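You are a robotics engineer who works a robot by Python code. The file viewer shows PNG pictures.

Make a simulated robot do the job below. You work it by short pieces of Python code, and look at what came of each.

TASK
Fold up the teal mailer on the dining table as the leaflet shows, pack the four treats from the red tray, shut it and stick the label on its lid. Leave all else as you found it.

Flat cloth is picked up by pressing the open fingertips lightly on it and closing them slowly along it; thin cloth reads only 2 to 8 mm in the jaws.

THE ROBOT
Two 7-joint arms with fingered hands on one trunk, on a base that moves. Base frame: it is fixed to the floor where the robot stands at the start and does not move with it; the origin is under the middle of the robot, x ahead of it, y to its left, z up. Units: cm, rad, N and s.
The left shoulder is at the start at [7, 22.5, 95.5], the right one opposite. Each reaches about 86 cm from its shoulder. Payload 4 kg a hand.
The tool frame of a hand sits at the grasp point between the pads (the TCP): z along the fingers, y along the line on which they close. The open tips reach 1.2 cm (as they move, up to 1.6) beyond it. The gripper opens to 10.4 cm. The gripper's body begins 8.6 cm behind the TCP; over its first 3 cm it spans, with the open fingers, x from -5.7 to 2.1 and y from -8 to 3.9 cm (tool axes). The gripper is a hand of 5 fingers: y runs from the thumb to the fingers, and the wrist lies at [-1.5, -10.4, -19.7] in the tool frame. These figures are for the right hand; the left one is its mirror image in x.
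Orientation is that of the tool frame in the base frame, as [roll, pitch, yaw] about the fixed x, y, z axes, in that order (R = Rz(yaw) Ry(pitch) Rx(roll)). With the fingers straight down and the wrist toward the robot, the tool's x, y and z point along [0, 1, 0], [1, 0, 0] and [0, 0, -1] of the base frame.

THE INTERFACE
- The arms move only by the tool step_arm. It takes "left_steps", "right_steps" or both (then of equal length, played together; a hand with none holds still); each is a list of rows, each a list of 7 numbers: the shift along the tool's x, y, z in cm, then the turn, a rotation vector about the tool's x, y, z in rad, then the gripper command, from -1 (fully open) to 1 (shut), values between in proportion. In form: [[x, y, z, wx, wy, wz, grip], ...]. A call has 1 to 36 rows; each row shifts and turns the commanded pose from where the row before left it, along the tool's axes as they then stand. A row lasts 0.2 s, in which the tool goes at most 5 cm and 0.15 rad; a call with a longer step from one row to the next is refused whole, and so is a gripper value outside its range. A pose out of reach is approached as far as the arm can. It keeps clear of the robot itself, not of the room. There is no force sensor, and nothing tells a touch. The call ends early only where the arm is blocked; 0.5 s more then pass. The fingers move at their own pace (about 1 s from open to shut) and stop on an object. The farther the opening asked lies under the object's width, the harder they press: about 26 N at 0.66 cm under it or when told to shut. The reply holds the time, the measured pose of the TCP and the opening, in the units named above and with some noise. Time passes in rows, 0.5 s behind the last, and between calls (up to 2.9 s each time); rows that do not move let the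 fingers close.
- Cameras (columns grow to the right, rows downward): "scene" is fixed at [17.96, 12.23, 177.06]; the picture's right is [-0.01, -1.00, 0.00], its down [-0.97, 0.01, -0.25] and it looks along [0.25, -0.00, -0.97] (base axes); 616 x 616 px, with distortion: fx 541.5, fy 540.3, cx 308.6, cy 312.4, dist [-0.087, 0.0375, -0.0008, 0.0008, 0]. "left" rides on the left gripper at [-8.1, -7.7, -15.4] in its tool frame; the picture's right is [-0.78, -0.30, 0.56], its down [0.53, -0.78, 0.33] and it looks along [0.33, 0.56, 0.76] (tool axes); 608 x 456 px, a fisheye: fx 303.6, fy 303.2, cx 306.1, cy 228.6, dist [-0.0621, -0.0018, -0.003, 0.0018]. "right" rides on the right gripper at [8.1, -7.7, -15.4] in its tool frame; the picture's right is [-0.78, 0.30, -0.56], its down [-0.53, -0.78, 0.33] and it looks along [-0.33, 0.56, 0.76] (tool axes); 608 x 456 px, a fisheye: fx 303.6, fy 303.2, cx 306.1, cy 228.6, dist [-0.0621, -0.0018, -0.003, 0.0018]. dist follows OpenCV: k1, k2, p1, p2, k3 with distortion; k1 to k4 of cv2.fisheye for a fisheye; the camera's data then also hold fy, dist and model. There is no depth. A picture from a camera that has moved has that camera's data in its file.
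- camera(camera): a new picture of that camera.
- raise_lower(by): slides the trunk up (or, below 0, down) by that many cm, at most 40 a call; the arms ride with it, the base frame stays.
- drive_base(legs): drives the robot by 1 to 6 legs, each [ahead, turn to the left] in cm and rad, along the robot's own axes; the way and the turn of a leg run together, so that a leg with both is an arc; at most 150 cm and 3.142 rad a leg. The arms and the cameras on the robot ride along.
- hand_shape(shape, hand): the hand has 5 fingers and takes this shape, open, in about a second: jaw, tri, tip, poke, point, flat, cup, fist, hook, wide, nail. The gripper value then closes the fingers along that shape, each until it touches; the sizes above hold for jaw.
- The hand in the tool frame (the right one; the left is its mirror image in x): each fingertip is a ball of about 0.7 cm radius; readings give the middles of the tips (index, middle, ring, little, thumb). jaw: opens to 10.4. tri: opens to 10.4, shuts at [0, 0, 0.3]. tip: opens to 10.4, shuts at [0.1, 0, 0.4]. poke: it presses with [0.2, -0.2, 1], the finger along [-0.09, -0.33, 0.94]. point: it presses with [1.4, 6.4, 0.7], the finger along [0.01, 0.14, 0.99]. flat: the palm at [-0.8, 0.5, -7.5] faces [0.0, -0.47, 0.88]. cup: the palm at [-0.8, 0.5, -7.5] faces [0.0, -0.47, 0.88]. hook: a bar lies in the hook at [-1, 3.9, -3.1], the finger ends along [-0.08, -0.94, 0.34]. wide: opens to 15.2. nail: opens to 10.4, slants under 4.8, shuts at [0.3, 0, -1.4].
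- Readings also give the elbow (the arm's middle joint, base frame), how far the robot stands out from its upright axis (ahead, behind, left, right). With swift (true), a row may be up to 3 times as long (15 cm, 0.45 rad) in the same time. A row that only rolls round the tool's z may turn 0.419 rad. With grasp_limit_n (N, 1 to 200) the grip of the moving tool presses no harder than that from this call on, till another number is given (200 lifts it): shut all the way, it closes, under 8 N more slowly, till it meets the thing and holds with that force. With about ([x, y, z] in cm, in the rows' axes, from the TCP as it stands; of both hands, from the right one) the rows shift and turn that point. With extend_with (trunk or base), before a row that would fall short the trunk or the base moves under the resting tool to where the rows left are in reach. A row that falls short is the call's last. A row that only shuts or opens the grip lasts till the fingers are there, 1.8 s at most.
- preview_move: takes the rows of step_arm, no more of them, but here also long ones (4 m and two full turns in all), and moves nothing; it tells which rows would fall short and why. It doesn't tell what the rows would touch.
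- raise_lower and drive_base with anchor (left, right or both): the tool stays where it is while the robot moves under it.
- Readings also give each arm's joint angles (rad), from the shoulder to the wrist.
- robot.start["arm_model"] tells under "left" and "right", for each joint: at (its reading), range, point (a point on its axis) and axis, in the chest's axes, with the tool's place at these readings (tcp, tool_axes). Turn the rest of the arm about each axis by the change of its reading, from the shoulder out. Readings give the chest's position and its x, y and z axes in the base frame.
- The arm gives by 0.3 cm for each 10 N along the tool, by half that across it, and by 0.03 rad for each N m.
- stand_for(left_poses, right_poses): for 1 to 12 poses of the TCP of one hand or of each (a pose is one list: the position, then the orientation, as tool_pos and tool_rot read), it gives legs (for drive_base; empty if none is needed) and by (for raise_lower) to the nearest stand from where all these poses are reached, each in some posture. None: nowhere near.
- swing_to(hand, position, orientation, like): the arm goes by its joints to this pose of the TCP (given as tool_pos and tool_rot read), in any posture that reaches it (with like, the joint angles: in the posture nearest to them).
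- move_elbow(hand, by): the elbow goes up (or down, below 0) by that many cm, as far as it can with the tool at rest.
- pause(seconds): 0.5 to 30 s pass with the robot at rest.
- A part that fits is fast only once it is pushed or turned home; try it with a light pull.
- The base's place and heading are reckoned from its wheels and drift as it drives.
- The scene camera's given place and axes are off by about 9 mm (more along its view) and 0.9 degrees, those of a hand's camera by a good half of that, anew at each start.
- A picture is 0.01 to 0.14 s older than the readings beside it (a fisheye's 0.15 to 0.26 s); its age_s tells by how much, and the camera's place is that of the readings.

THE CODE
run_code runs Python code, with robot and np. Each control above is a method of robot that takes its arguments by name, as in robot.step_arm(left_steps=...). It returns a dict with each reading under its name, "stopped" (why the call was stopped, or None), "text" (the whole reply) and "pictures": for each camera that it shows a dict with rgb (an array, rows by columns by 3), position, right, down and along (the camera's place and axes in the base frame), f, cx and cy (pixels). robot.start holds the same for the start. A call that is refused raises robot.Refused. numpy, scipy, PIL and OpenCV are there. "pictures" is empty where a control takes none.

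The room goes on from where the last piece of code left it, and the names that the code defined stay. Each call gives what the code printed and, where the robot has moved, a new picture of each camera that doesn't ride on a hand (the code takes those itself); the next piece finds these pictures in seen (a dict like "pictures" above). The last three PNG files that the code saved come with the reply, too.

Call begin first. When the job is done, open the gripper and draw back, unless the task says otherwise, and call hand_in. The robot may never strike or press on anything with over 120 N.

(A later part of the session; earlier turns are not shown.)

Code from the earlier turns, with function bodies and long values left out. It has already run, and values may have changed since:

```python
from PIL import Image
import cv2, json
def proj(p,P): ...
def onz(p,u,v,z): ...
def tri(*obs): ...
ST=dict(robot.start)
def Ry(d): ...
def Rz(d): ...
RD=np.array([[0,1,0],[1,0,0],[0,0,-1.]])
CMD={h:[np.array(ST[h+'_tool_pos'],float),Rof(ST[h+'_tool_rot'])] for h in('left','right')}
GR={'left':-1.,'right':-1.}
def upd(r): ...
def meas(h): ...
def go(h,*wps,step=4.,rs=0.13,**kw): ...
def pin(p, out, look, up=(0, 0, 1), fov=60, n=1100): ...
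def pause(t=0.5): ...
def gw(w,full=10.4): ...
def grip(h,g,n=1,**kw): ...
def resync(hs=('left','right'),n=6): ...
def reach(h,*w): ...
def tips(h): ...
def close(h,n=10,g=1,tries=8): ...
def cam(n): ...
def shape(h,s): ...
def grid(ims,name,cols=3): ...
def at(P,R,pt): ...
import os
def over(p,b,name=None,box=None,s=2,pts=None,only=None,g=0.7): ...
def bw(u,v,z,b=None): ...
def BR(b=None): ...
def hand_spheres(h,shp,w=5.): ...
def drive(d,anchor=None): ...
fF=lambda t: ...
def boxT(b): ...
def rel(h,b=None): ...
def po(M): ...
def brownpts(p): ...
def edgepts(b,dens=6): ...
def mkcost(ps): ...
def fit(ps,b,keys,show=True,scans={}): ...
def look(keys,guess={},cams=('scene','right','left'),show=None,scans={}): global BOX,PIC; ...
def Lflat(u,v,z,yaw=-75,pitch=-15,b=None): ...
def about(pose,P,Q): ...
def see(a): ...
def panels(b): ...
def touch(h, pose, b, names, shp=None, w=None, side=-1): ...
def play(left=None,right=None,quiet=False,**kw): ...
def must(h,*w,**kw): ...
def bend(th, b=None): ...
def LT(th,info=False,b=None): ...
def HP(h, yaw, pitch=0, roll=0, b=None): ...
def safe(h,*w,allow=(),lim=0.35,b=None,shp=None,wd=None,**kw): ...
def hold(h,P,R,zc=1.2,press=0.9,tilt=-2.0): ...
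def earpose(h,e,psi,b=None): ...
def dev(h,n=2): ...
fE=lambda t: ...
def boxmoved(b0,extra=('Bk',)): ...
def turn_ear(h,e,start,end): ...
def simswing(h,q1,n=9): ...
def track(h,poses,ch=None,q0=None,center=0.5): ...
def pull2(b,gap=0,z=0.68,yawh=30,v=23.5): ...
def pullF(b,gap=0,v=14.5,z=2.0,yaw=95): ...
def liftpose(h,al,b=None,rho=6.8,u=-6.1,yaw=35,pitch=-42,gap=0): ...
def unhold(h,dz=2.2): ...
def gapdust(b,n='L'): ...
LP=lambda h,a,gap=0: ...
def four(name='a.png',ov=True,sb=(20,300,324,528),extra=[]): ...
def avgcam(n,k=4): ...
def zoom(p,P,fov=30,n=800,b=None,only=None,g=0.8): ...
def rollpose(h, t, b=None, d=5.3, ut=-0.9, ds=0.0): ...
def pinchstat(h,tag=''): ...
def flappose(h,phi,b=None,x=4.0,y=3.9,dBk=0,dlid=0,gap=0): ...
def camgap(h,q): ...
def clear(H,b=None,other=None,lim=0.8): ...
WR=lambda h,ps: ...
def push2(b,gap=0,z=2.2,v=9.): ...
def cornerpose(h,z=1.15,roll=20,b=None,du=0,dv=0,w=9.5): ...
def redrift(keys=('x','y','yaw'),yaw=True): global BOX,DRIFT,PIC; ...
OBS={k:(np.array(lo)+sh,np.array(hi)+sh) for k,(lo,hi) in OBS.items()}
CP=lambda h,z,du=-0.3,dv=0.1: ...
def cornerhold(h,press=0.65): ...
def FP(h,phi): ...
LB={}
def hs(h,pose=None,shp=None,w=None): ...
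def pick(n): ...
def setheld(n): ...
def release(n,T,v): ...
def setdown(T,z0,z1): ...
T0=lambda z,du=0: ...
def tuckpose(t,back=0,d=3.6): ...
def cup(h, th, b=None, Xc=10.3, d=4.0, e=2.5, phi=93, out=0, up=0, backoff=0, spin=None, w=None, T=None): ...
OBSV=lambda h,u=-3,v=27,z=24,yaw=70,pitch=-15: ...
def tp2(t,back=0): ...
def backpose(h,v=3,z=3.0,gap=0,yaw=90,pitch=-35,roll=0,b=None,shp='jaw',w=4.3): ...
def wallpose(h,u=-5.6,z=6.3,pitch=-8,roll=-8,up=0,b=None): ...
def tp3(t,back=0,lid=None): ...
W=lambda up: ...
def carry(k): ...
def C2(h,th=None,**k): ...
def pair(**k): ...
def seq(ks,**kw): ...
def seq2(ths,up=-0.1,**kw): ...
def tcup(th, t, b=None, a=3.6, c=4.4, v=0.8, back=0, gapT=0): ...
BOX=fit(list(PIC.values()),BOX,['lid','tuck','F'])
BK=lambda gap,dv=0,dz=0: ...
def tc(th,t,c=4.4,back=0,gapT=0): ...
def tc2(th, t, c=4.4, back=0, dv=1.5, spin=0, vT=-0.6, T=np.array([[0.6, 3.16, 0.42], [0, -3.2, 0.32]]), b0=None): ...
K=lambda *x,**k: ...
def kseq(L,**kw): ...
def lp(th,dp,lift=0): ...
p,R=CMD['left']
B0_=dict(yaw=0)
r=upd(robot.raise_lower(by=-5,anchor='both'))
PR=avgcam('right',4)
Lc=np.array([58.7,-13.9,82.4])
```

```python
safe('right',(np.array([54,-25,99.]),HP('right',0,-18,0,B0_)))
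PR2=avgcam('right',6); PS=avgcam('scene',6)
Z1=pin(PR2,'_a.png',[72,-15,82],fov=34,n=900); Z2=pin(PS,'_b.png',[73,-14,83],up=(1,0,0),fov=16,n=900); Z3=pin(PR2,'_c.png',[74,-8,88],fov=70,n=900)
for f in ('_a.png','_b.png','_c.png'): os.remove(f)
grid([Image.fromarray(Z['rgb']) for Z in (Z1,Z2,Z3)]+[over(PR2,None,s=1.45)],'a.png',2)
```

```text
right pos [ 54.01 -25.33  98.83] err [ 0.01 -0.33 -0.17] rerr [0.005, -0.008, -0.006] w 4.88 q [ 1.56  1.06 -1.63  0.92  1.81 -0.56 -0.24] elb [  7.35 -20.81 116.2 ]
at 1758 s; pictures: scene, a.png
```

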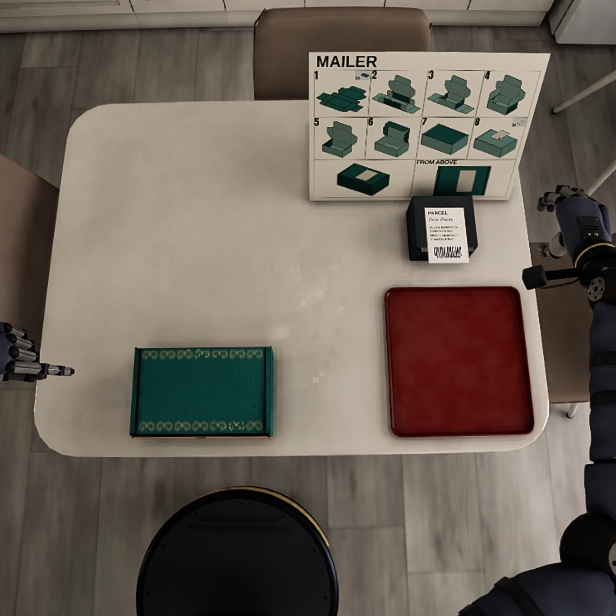

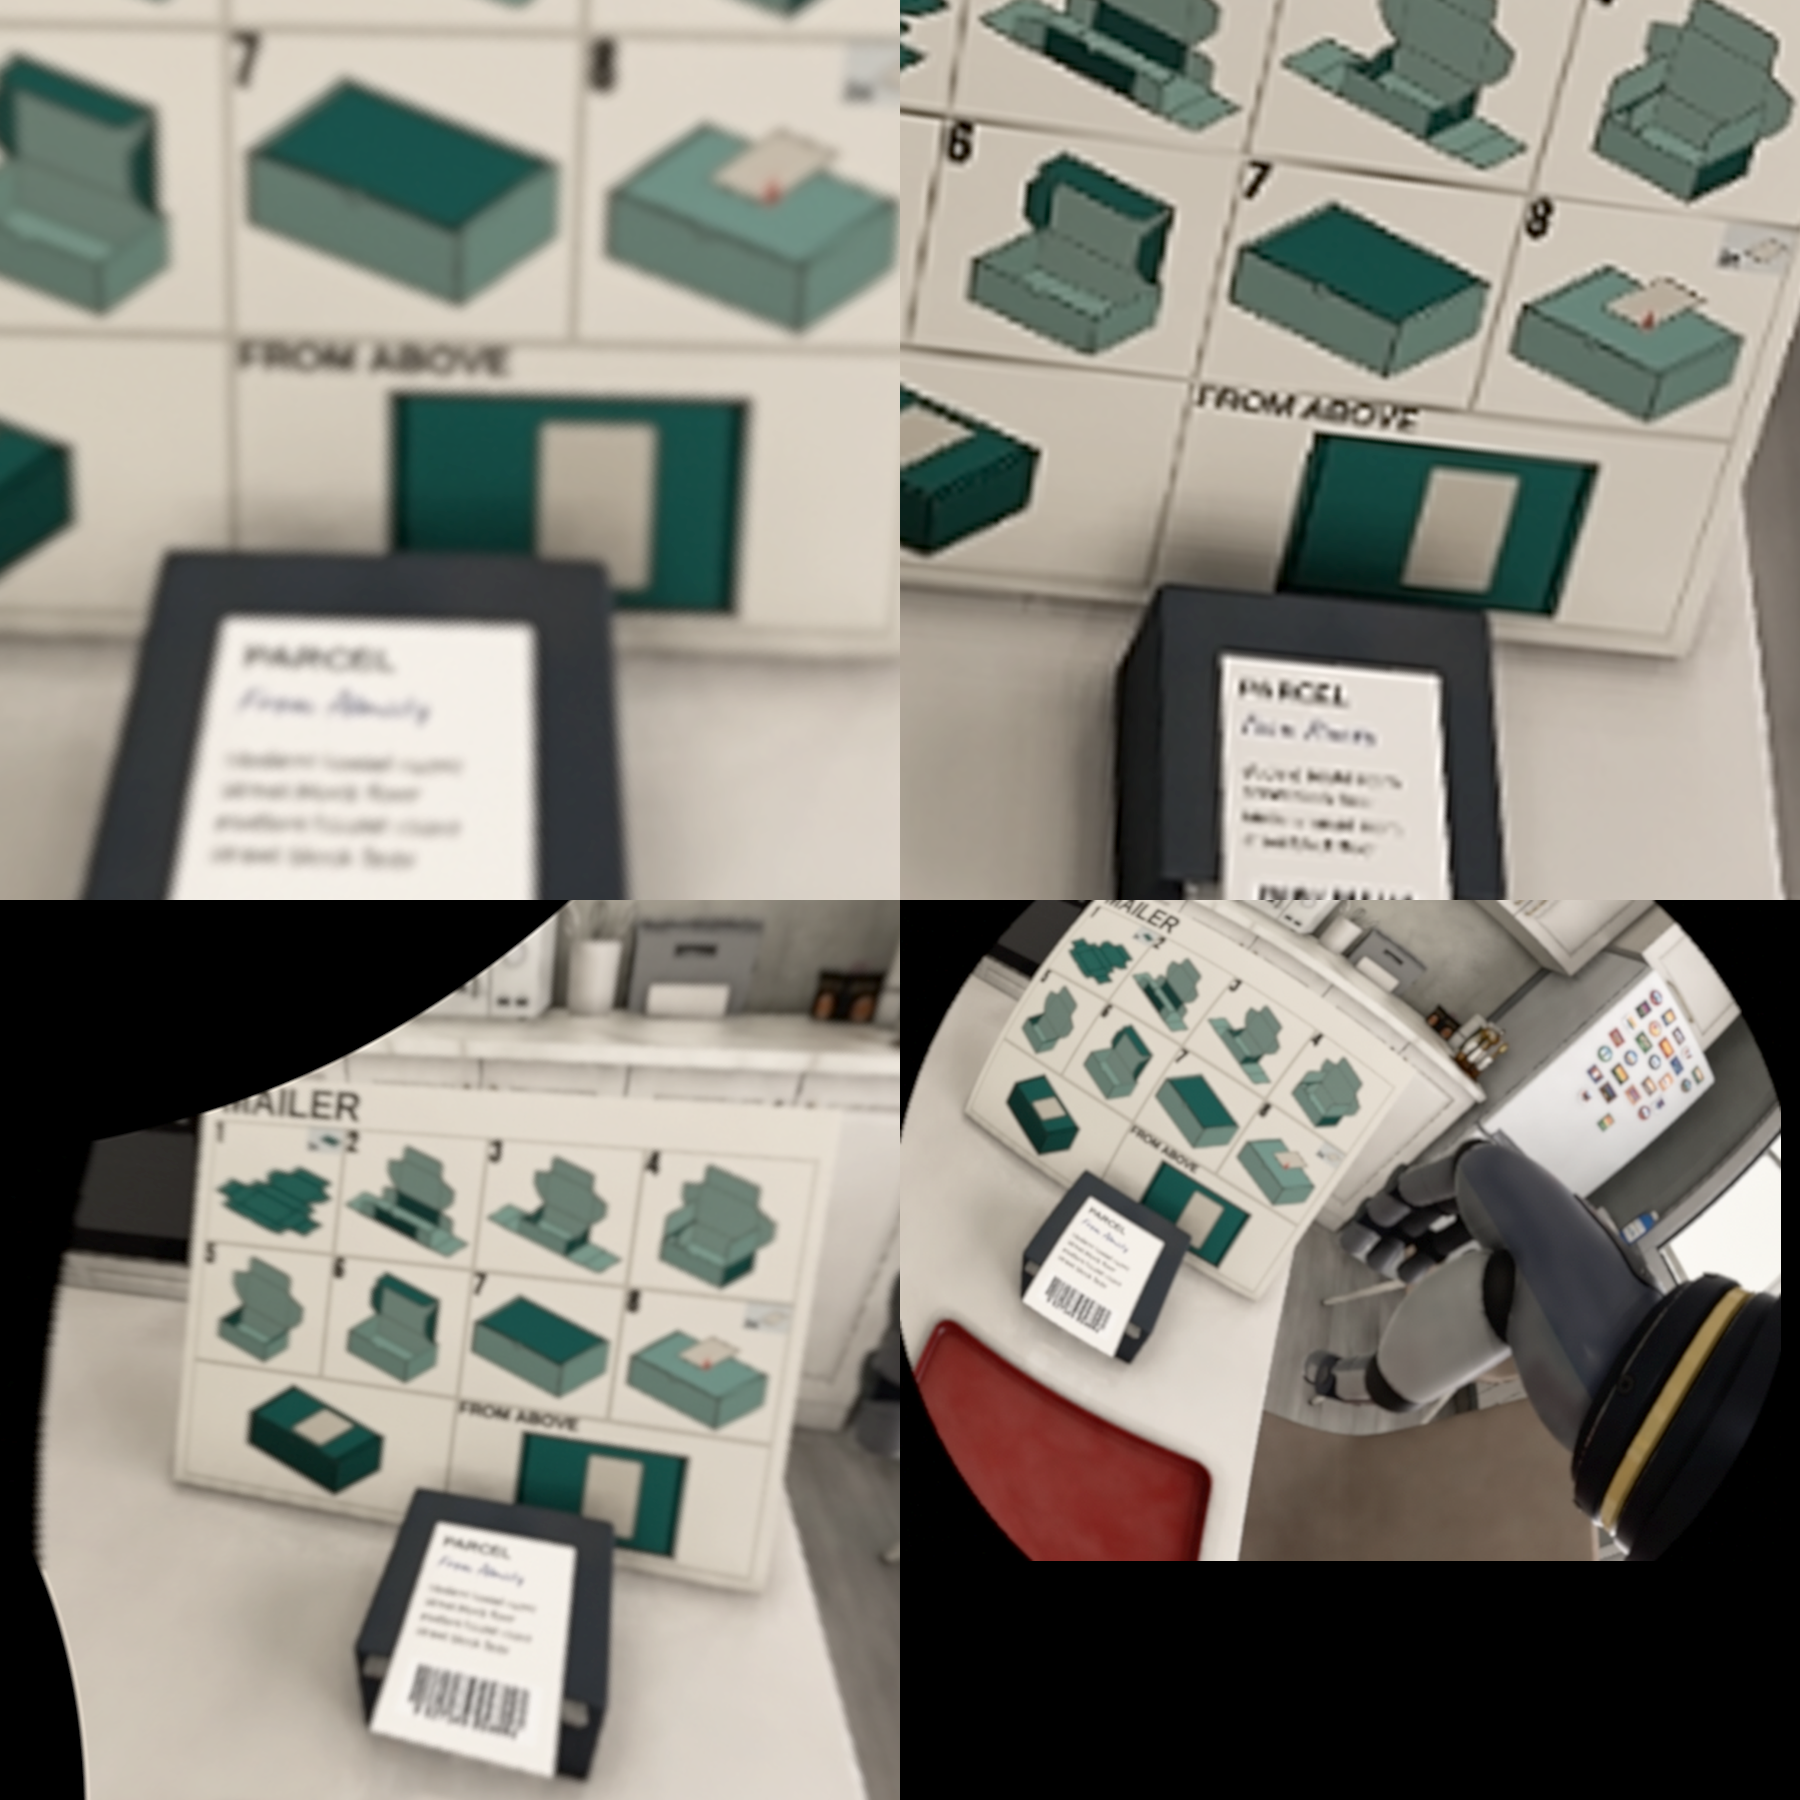

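```python
def quad(p,P,fov,n=700,thr=None,up=(0,0,1),seed=None):
    Z=pin(p,'_q.png',P,up=up,fov=fov,n=n); os.remove('_q.png'); g=Z['rgb'].min(2).astype(float)
    s=proj(Z,[seed if seed is not None else P])[0].astype(int); w=np.percentile(g[s[1]-25:s[1]+25,s[0]-25:s[0]+25],85)
    m=(g>(thr or w-14)).astype(np.uint8); m=cv2.morphologyEx(m,cv2.MORPH_OPEN,np.ones((3,3)))
    return Z,g,m,w
safe('right',(np.array([50,-18,94.]),HP('right',0,-30,0,B0_)),quiet=True); PR3=avgcam('right',5)
safe('right',(np.array([47,-13,88.]),HP('right',0,-50,0,B0_))); PR4=avgcam('right',5)
ZS=[]
for p_,fov in ((PR,30),(PR2,34),(PR3,38),(PR4,40)):
    Z=pin(p_,'_q.png',Lc-[1,0,0],fov=fov,n=900); ZS.append(Z)
os.remove('_q.png')
grid([over(Z,None,s=1,pts=[LB[k] for k in ('NL','NR','FL','FR')],g=1.3) for Z in ZS],'a.png',2)
for p_ in (PR,PR2,PR3,PR4): print(np.round(p_['position'],1))
```

```text
right pos [ 47.1  -13.13  88.05] err [ 0.1  -0.13  0.05] rerr [0.002, -0.002, -0.002] w 4.81 q [ 0.21  0.98 -0.4   1.59 -0.83 -0.25  1.84] elb [ -5.15 -20.1   97.42]
[ 26.3  -1.9 103.1]
[ 41.2 -17.2 110.8]
[ 35.1 -10.  103.1]
[30.  -4.9 91.8]
at 1761 s; pictures: scene, a.png
```

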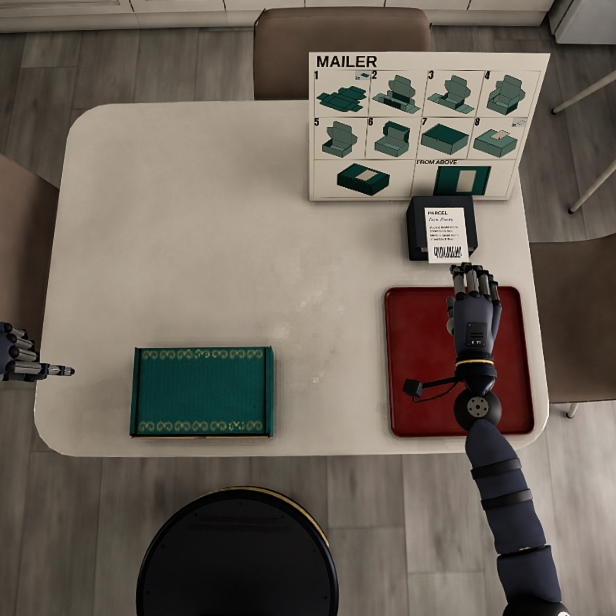

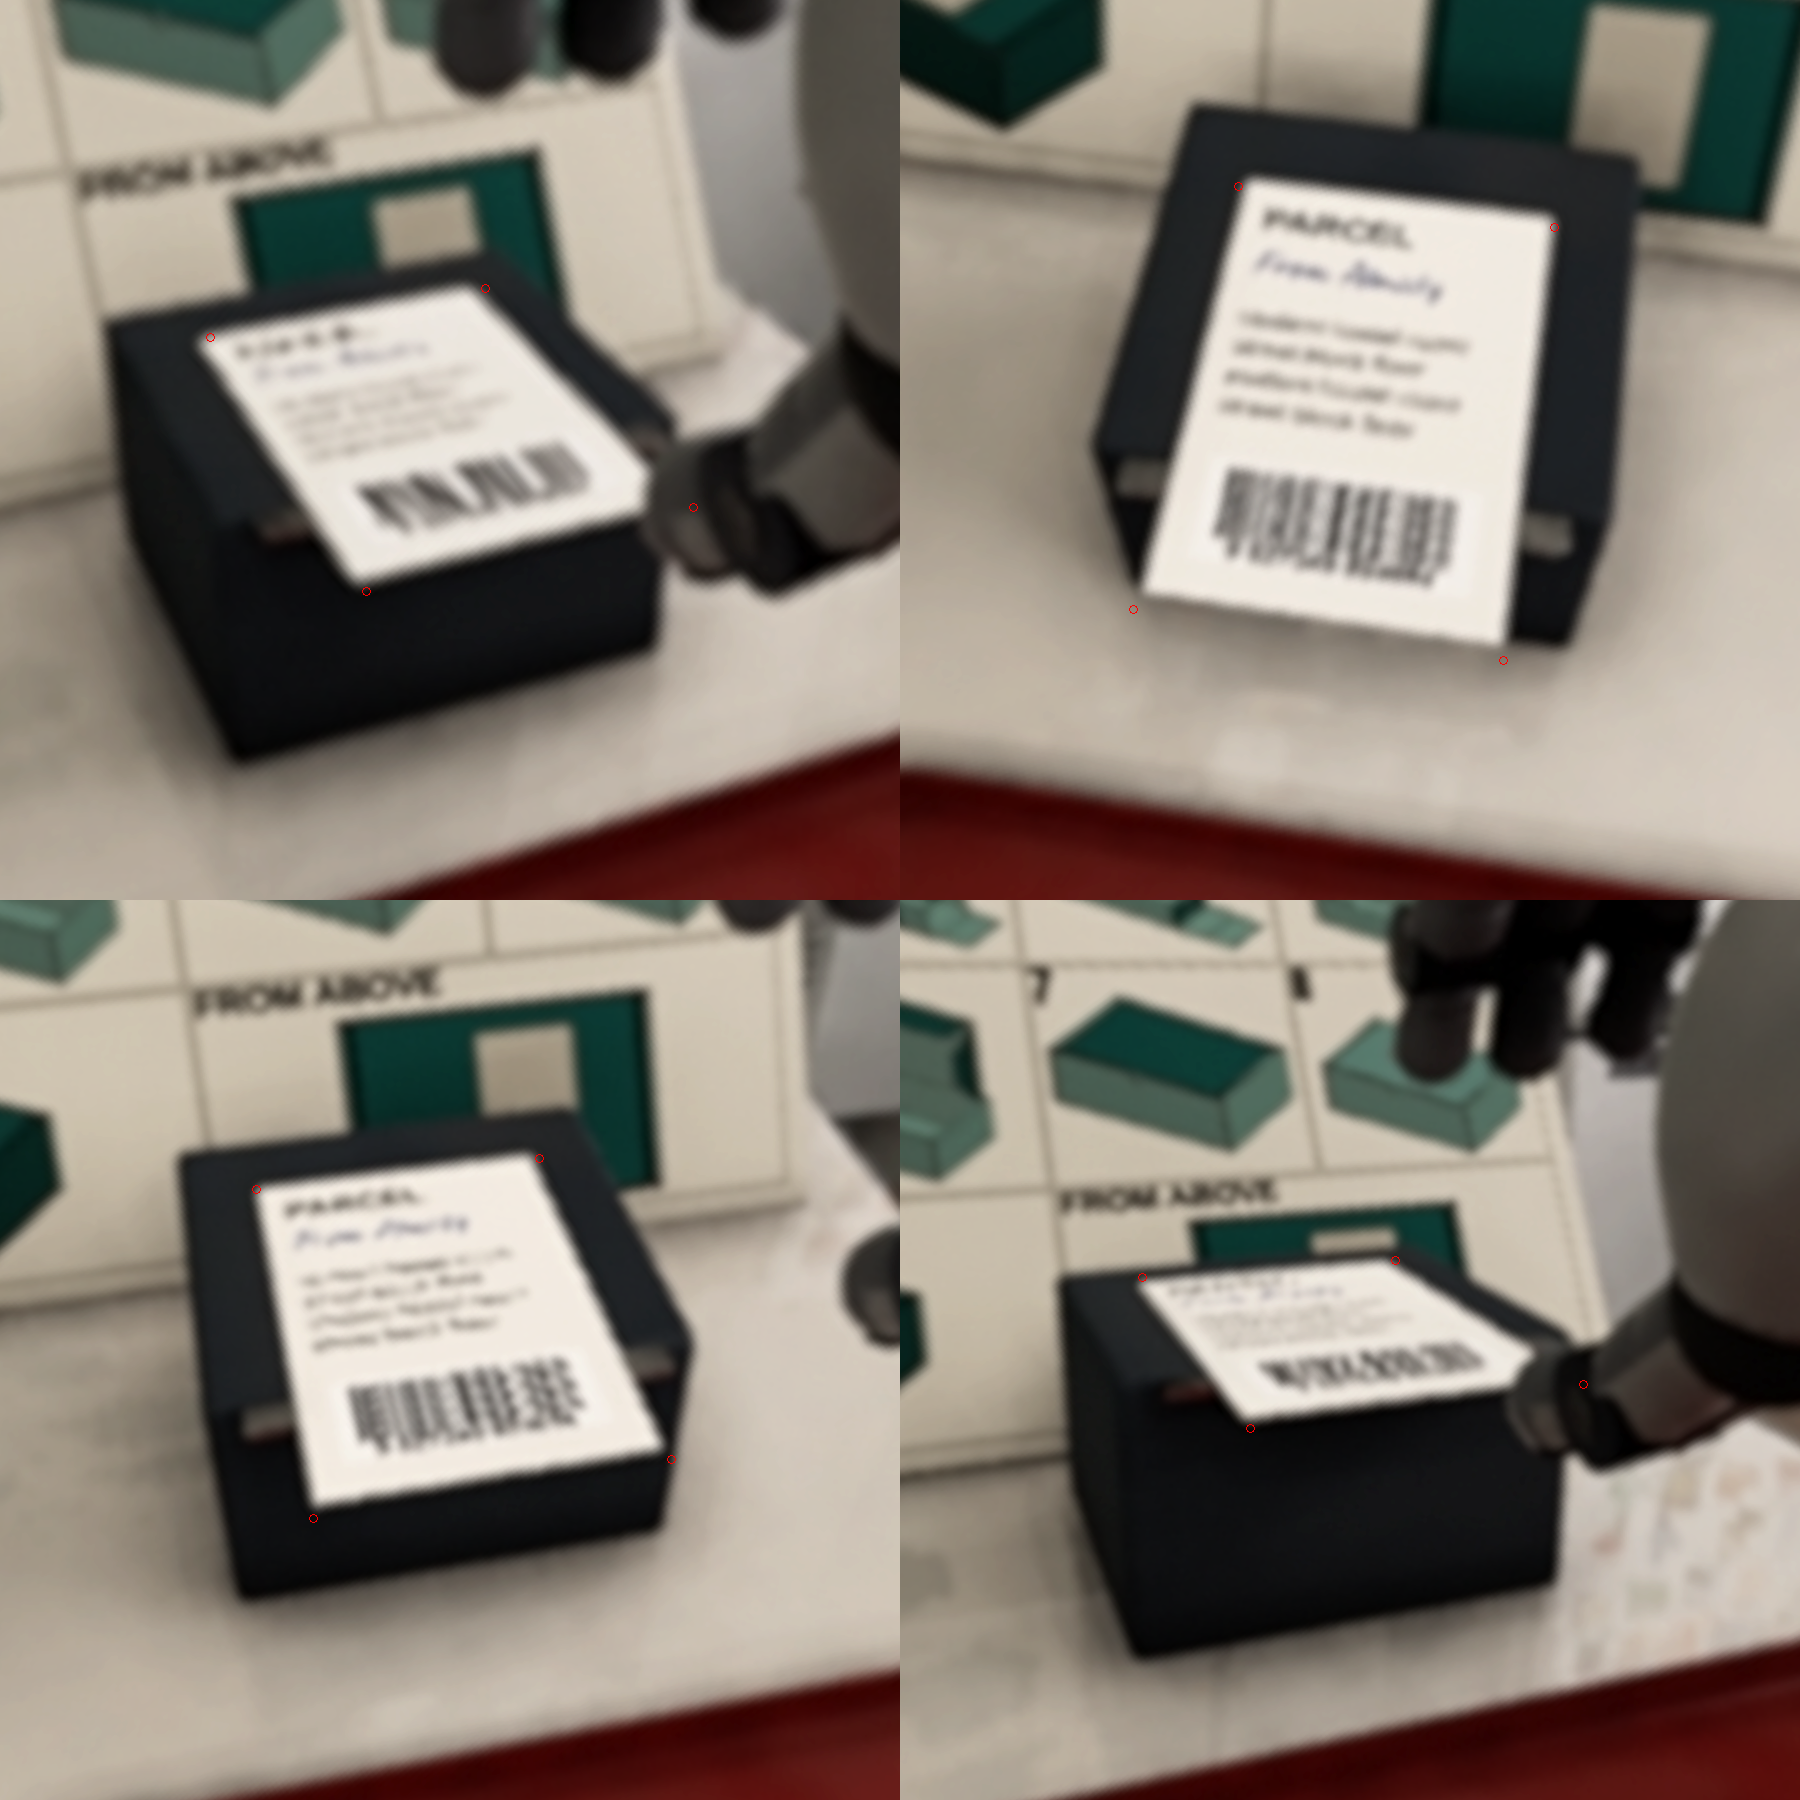

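```python
ob={'NL':[(0,356,587),(1,243,593),(2,313,606),(3,346,523)],
    'NR':[(1,605,643),(2,665,548)],
    'FL':[(0,197,340),(1,345,177),(2,255,288),(3,236,380)],
    'FR':[(0,471,285),(1,655,217),(2,534,252),(3,492,360)],
    'barL':[(0,268,535),(1,217,490),(2,246,532),(3,264,497)],
    'barR':[(1,669,550),(2,673,466)],
    'dBotNL':[(0,237,765),(2,243,701),(3,238,759)]}
L2={}
for k,o in ob.items():
    X,e=tri(*[(ZS[i],u,v) for i,u,v in o]); L2[k]=X; print(k,np.round(X,2),e)
print(np.linalg.norm(L2['NL']-L2['FL']),np.linalg.norm(L2['NR']-L2['FR']),np.linalg.norm(L2['NL']-L2['NR']),np.linalg.norm(L2['FL']-L2['FR']))
for k in ('NL','NR','FL','FR'):
    print(k,[np.round(onz(ZS[i],u,v,82.75),2).tolist() for i,u,v in ob[k]])
```

```text
NL [ 53.39 -10.25  82.4 ] [0.1, 0.05, 0.02, 0.07]
NR [ 53.75 -17.99  82.4 ] [0.0, 0.0]
FL [64.84 -9.73 82.63] [0.14, 0.09, 0.06, 0.11]
FR [ 65.06 -17.54  82.68] [0.17, 0.05, 0.03, 0.11]
barL [55.77 -8.99 82.37] [0.06, 0.1, 0.03, 0.04]
barR [ 56.21 -18.98  82.39] [0.06, 0.06]
dBotNL [56.82 -8.15 75.2 ] [0.11, 0.1, 0.06]
11.460697797441126 11.32679318625597 7.748532575104341 7.818054559112911
NL [[52.87, -10.0, 82.75], [53.23, -10.39, 82.75], [53.08, -10.26, 82.75], [52.71, -10.1, 82.75]]
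NR [[53.59, -17.98, 82.75], [53.43, -17.86, 82.75]]
FL [[64.54, -9.53, 82.75], [64.71, -9.85, 82.75], [64.59, -9.78, 82.75], [64.79, -9.72, 82.75]]
FR [[64.99, -17.33, 82.75], [64.95, -17.57, 82.75], [65.01, -17.55, 82.75], [64.81, -17.57, 82.75]]
at 1761 s; pictures: none, as the robot has not moved
```

```python
safe('right',(np.array([44,-13,89.]),None),quiet=True)
def tavg(h,n=4):
    T=[]
    for _ in range(n): pause(0.5); T.append(ST[h+'_fingertips'])
    return np.round(np.mean(T,0),2)
ims=[]
for s in ('jaw','tri','tip'):
    if s!='jaw': shape('right',s); pause(1.2)
    grip('right',gw(2.5),n=3,grasp_limit_n=200,quiet=True); print(s,'open',ST['right_gripper_width'],tavg('right',2).tolist())
    close('right',15); print(s,'shut',tavg('right').tolist())
    p,R=meas('right'); ims.append(zoom(cam('right'),p+R@[0,0,-1.5],36,600))
grid(ims,'a.png',3)
```

```text
jaw open 2.34 [[0.54, 2.0, 0.36], [-1.11, 1.93, 0.36], [-2.79, 2.01, -0.01], [-4.3, 2.27, -1.25], [-0.05, -1.98, 0.26]]
right closing [0.0, 0.0]
jaw shut [[0.68, 0.65, 0.42], [-1.1, 0.44, 0.33], [-2.79, 0.39, 0.04], [-4.29, 0.65, -1.14], [-0.07, -0.1, 0.2]]
right tri 9.7 [[0.93, 5.38, 0.43], [-0.93, 5.69, 0.48], [-2.53, -0.72, -5.35], [-3.75, -1.0, -5.92], [0.03, -5.57, 0.31]] None
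tri open 2.34 [[0.87, 1.79, 0.43], [-0.93, 2.04, 0.47], [-2.47, -0.71, -5.51], [-3.55, -0.8, -6.25], [0.02, -2.07, 0.29]]
right closing [0.0, 0.0]
tri shut [[0.73, 0.44, 0.38], [-0.92, 0.39, 0.23], [-2.55, -0.5, -6.53], [-3.74, -0.59, -7.04], [0.03, -0.13, 0.19]]
right tip 9.14 [[0.12, 5.69, 0.28], [-0.83, -0.44, -4.34], [-2.5, -0.54, -5.86], [-3.64, -0.93, -6.36], [0.02, -5.68, 0.16]] None
tip open 2.2 [[0.0, 1.98, 0.39], [-0.83, -0.34, -4.78], [-2.43, -0.78, -5.51], [-3.61, -0.96, -6.16], [-0.02, -1.94, 0.24]]
right closing [0.03, 0.03]
tip shut [[0.15, 0.31, 0.25], [-0.84, -0.18, -5.88], [-2.5, -0.54, -6.58], [-3.71, -0.64, -7.03], [-0.08, -0.55, 0.25]]
at 1788 s; pictures: scene, a.png
```

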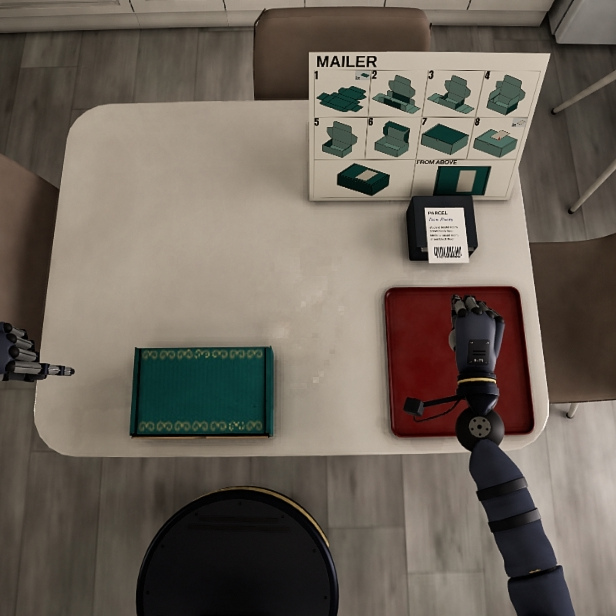

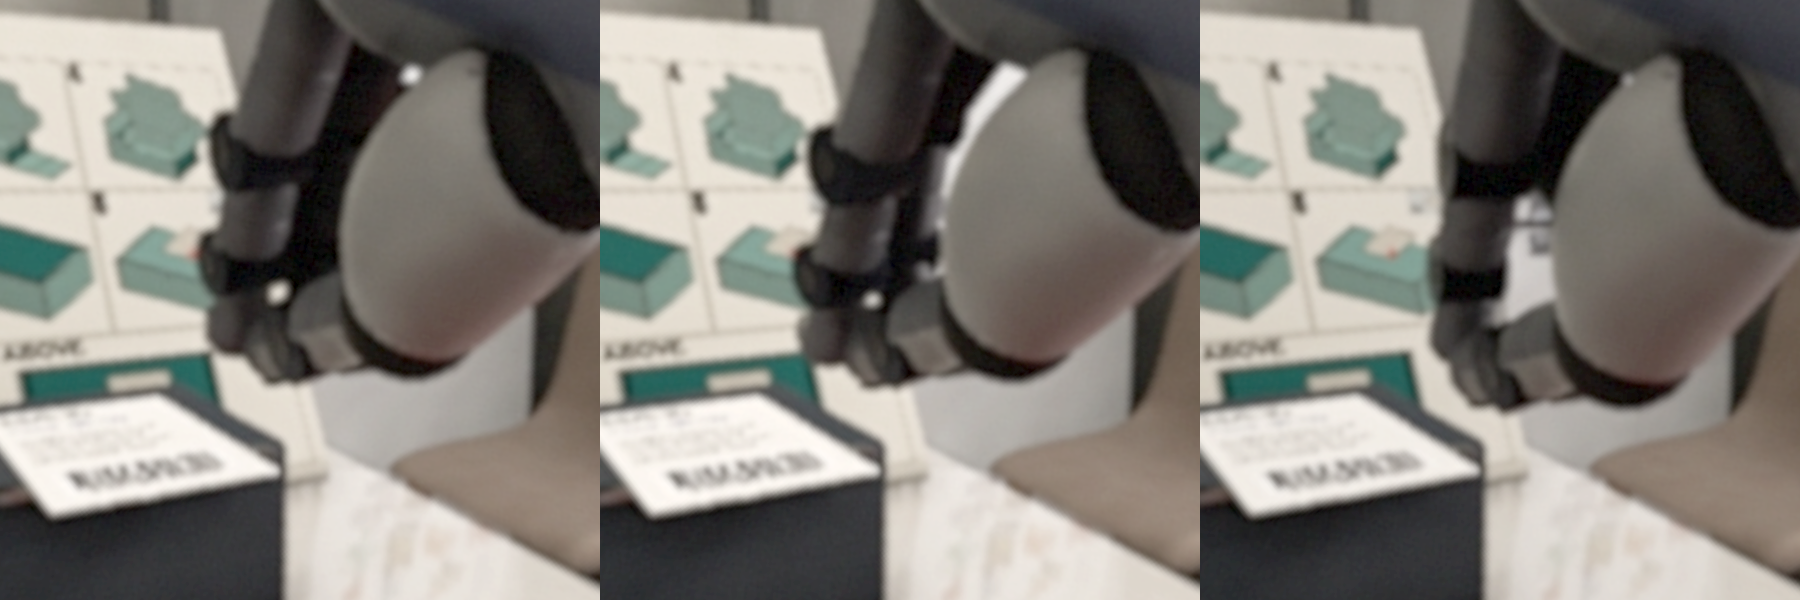

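```python
shape('right','tri'); pause(1.2); grip('right',gw(2.6),n=3,grasp_limit_n=200,quiet=True); pause(0.5)
_hsph=hand_spheres
def hand_spheres(h,shp,w=5.): return _hsph(h,'jaw' if shp=='tri' else shp,w)
LY=2.4; LN=(L2['NL']+L2['NR'])/2; LD=Rz(LY)@[1,0,0]; PP=np.array([0,0.1,0.25])
def labpose(d=1.25,dz=0.35,pitch=-62,dy=0):
    R=Rz(LY)@Ry(pitch)@RD; return (at(LN+LD*d+[0,dy,dz],R,PP),R)
def place(u=-4.45,z=10.0,pitch=-62,v=-1.9,dyaw=0):
    R=BR()@Rz(dyaw)@Ry(pitch)@RD; return (at(bw(u,v,z),R,PP),R)
for ps in (labpose(-5,0.3),labpose(),labpose(-1,6,-55),place(z=22,pitch=-55,u=5,v=-20),place(z=16),place(),place(pitch=-78)):
    print(np.round(WR('right',ps),1),clear(hs('right',ps),BOX,hs('left'),0.5))
for q,e,m,el in track('right',[labpose(-5,0.3),labpose(),labpose(-1,6,-55),place(z=20,pitch=-58,u=8,v=-30),place(z=20,pitch=-58,u=2,v=-15),place(z=16),place(),place(pitch=-78)]): print(np.round(q,2),round(e,2),round(m,2),np.round(el))
print(reach('right',labpose(-5,0.3),labpose(),labpose(-1,6,-55),place(z=20,pitch=-58,u=6,v=-25),place(z=16),place()))
```

```text
right tri 9.72 [[0.8, 5.57, 0.46], [-0.9, 5.43, 0.44], [-2.51, -0.69, -5.72], [-3.57, -0.82, -6.31], [0.01, -5.68, 0.27]] None
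[ 26.1 -16.8  82.8] {'tray:wrist': -0.0}
[ 32.4 -16.5  82.8] {'disp:thumb': -0.7, 'tray:wrist': 0.0}
[ 30.3 -16.6  91.2] {}
[11.9  8.9 99.9] {}
[ 1.7 26.7 91.1] {}
[ 1.7 26.7 85.1] {'F:thumb': 0.1, 'lid:thumb': -0.4, 'tuck:thumb': -0.0}
[ 2.6 26.7 78.9] {'F:thumb': -0.7, 'lid:thumb': -0.8, 'tuck:thumb': -0.6}
[ 0.21  0.32  0.33  1.23 -0.95  0.48  1.2 ] 0.0 0.72 [-2. -4. 86.]
[ 0.43  0.34  0.24  0.94 -0.8   0.5   1.01] 0.0 0.75 [ 4. -5. 88.]
[ 0.32  0.71 -0.17  1.32 -0.64  0.07  1.37] 0.0 1.11 [ -1. -14.  92.]
[-0.13  0.74 -0.16  2.19 -0.61 -0.52  1.25] 0.0 0.32 [-12. -15.  91.]
[-0.07  0.48 -0.6   2.37 -0.92 -0.85  1.08] 0.0 0.15 [-11.  -7.  86.]
[-0.06  0.26 -1.07  2.15 -1.5  -1.06  1.29] 0.0 0.36 [-12.  -0.  83.]
[-0.04  0.31 -1.11  1.98 -1.59 -1.11  1.52] 0.0 0.53 [-11.  -2.  84.]
[ 0.09  0.33 -1.26  1.76 -1.87 -1.31  1.81] 0.0 0.7 [-7. -2. 84.]
(True, 'every row is in reach')
at 1793 s; pictures: scene
```

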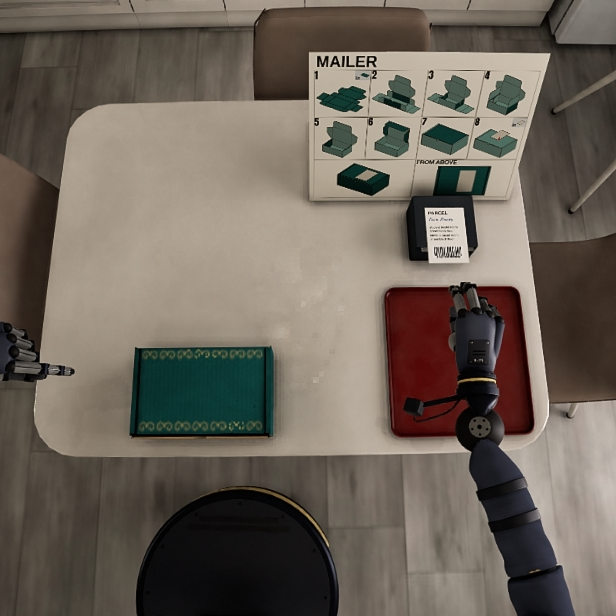

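```python
LPp=lambda d,dz=0.35,**k:labpose(d,dz,**dict(dict(pitch=-60),**k))
safe('right',LPp(-4,1.5),LPp(-2.5),allow=('tray:wrist','disp'),step=2)
PR5=avgcam('right',4); PS=avgcam('scene',2); p,R=meas('right')
pts=[L2[k] for k in ('NL','NR','FL','FR')]+list(tips('right')[[0,1,4]])
Z5=pin(PR5,'_q.png',LN,fov=50,n=900); Z6=pin(PS,'_q.png',LN-[4,0,0],up=(1,0,0),fov=20,n=900); os.remove('_q.png')
grid([over(Z5,None,s=1,pts=pts,g=1.1),over(Z6,None,s=1,pts=pts,g=1.1)],'a.png',2)
print(tips('right')[[0,1,4]])
```

```text
right pos [ 50.96 -14.35  82.81] err [ 0.15 -0.12  0.02] rerr [0.003, -0.004, -0.002] w 2.67 q [ 0.32  0.29  0.36  1.15 -1.12  0.5   1.29] elb [ 0.7  -3.31 86.38]
[[ 52.29 -13.37  84.32]
 [ 52.36 -15.12  84.31]
 [ 50.21 -14.47  80.83]]
at 1794 s; pictures: scene, a.png
```

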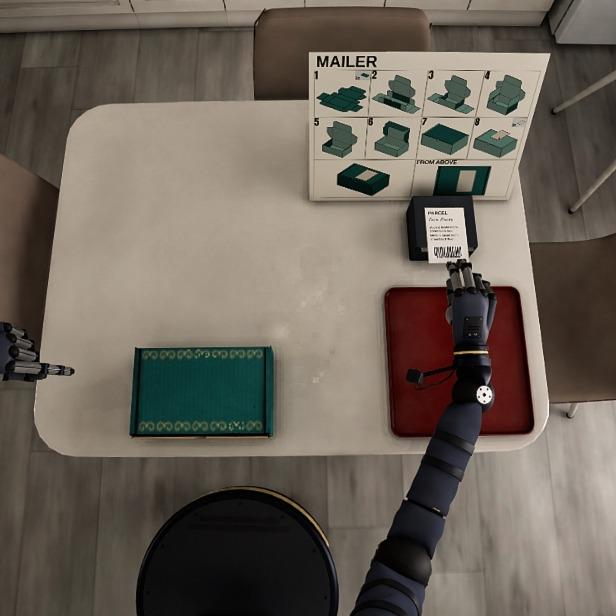

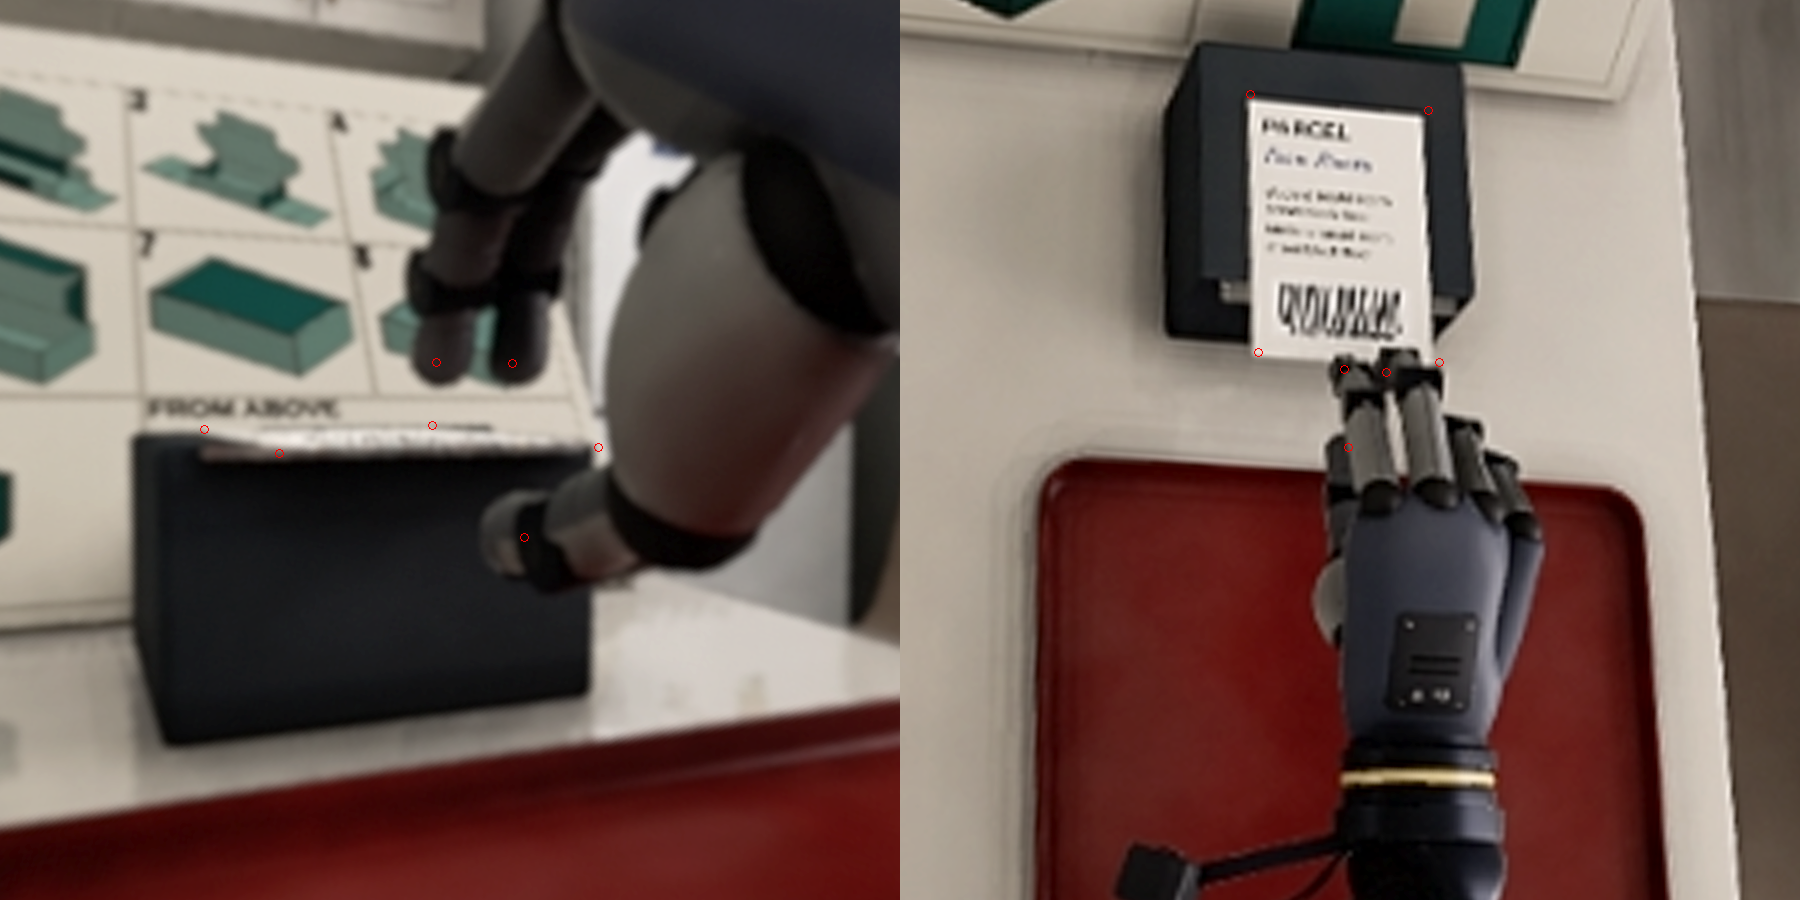

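```python
go('right',LPp(0,dy=0.1),LPp(1.15,dy=0.1),step=0.8)
def labview(P=None,extra=[]):
    global PR5,PS
    PR5=avgcam('right',2); PS=avgcam('scene',2); p,R=meas('right'); P=p+[3,0,0] if P is None else P
    Z5=pin(PR5,'_q.png',P,fov=55,n=900); Z6=pin(PS,'_q.png',P,up=(1,0,0),fov=18,n=900); os.remove('_q.png')
    return [over(Z5,None,s=1,g=1.1),over(Z6,None,s=1,g=1.1)]+extra
I1=labview()
close('right',12); print(dev('right'),tips('right')[[0,1,4]])
grid(I1+labview(),'a.png',2)
```

```text
right pos [ 54.51 -14.1   82.76] err [ 0.06 -0.12 -0.03] rerr [0.001, -0.001, -0.005] w 2.67 q [ 0.45  0.28  0.37  0.97 -1.1   0.53  1.19] elb [ 4.74 -2.89 87.93]
right closing [0.23, 0.12, 0.12]
(0.162685643641314, [0.1, -0.12, -0.05], [0.002, -0.007, -0.007]) [[ 55.05 -13.09  82.94]
 [ 55.04 -14.96  83.03]
 [ 54.26 -14.11  81.85]]
at 1800 s; pictures: scene, a.png
```

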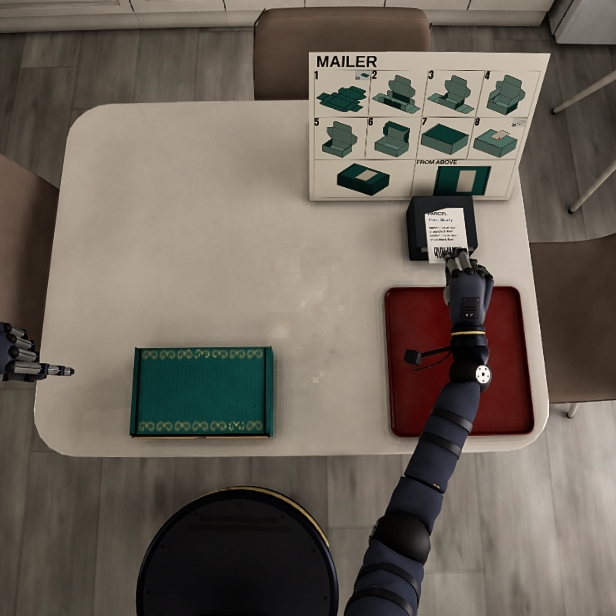

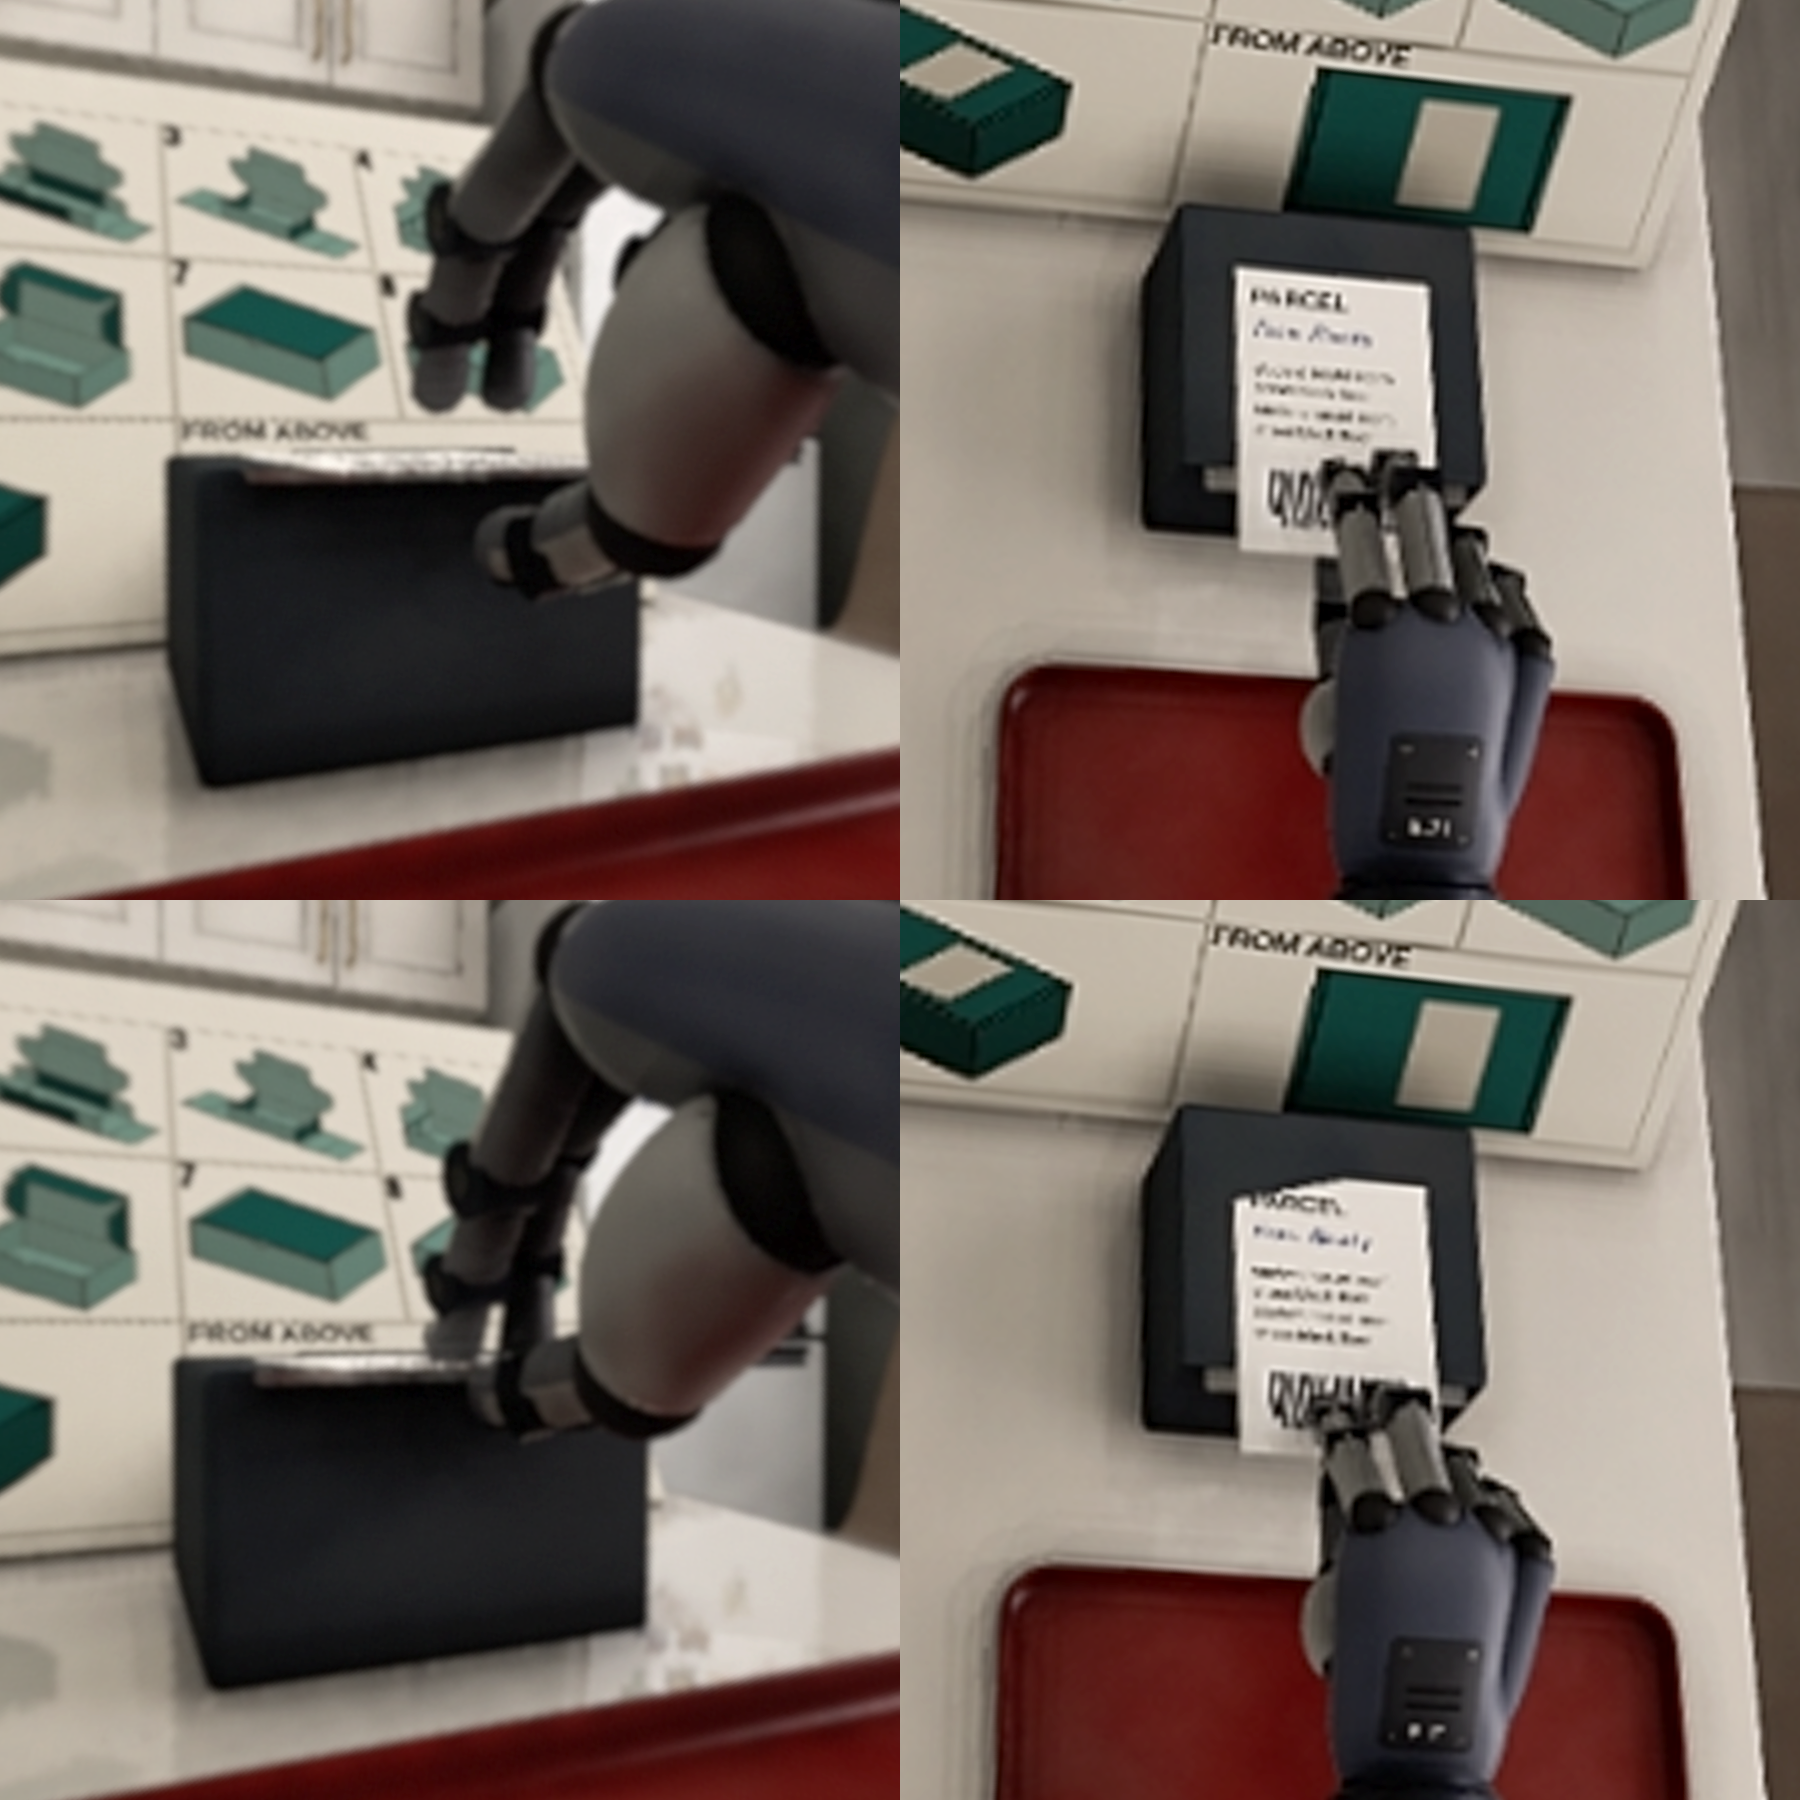

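```python
play(right=[(*LPp(1.15-0.5*k,0.35+1.2*k,dy=0.1),GR['right']) for k in (0.2,0.4,0.6,0.8,1)])
print(dev('right'),tips('right')[[0,1,4]])
grid(labview(),'a.png',2)
```

```text
right pos [ 54.16 -14.02  84.01] err [ 0.21 -0.02  0.02] rerr [0.003, -0.004, -0.003] w 0.09 q [ 0.42  0.3   0.33  1.05 -1.12  0.48  1.27] elb [ 3.88 -3.55 87.53]
(0.21991585293823004, [0.22, 0.0, 0.04], [0.003, -0.004, -0.003]) [[ 54.72 -13.1   84.24]
 [ 54.6  -14.88  84.36]
 [ 53.97 -13.97  83.23]]
at 1802 s; pictures: scene, a.png
```

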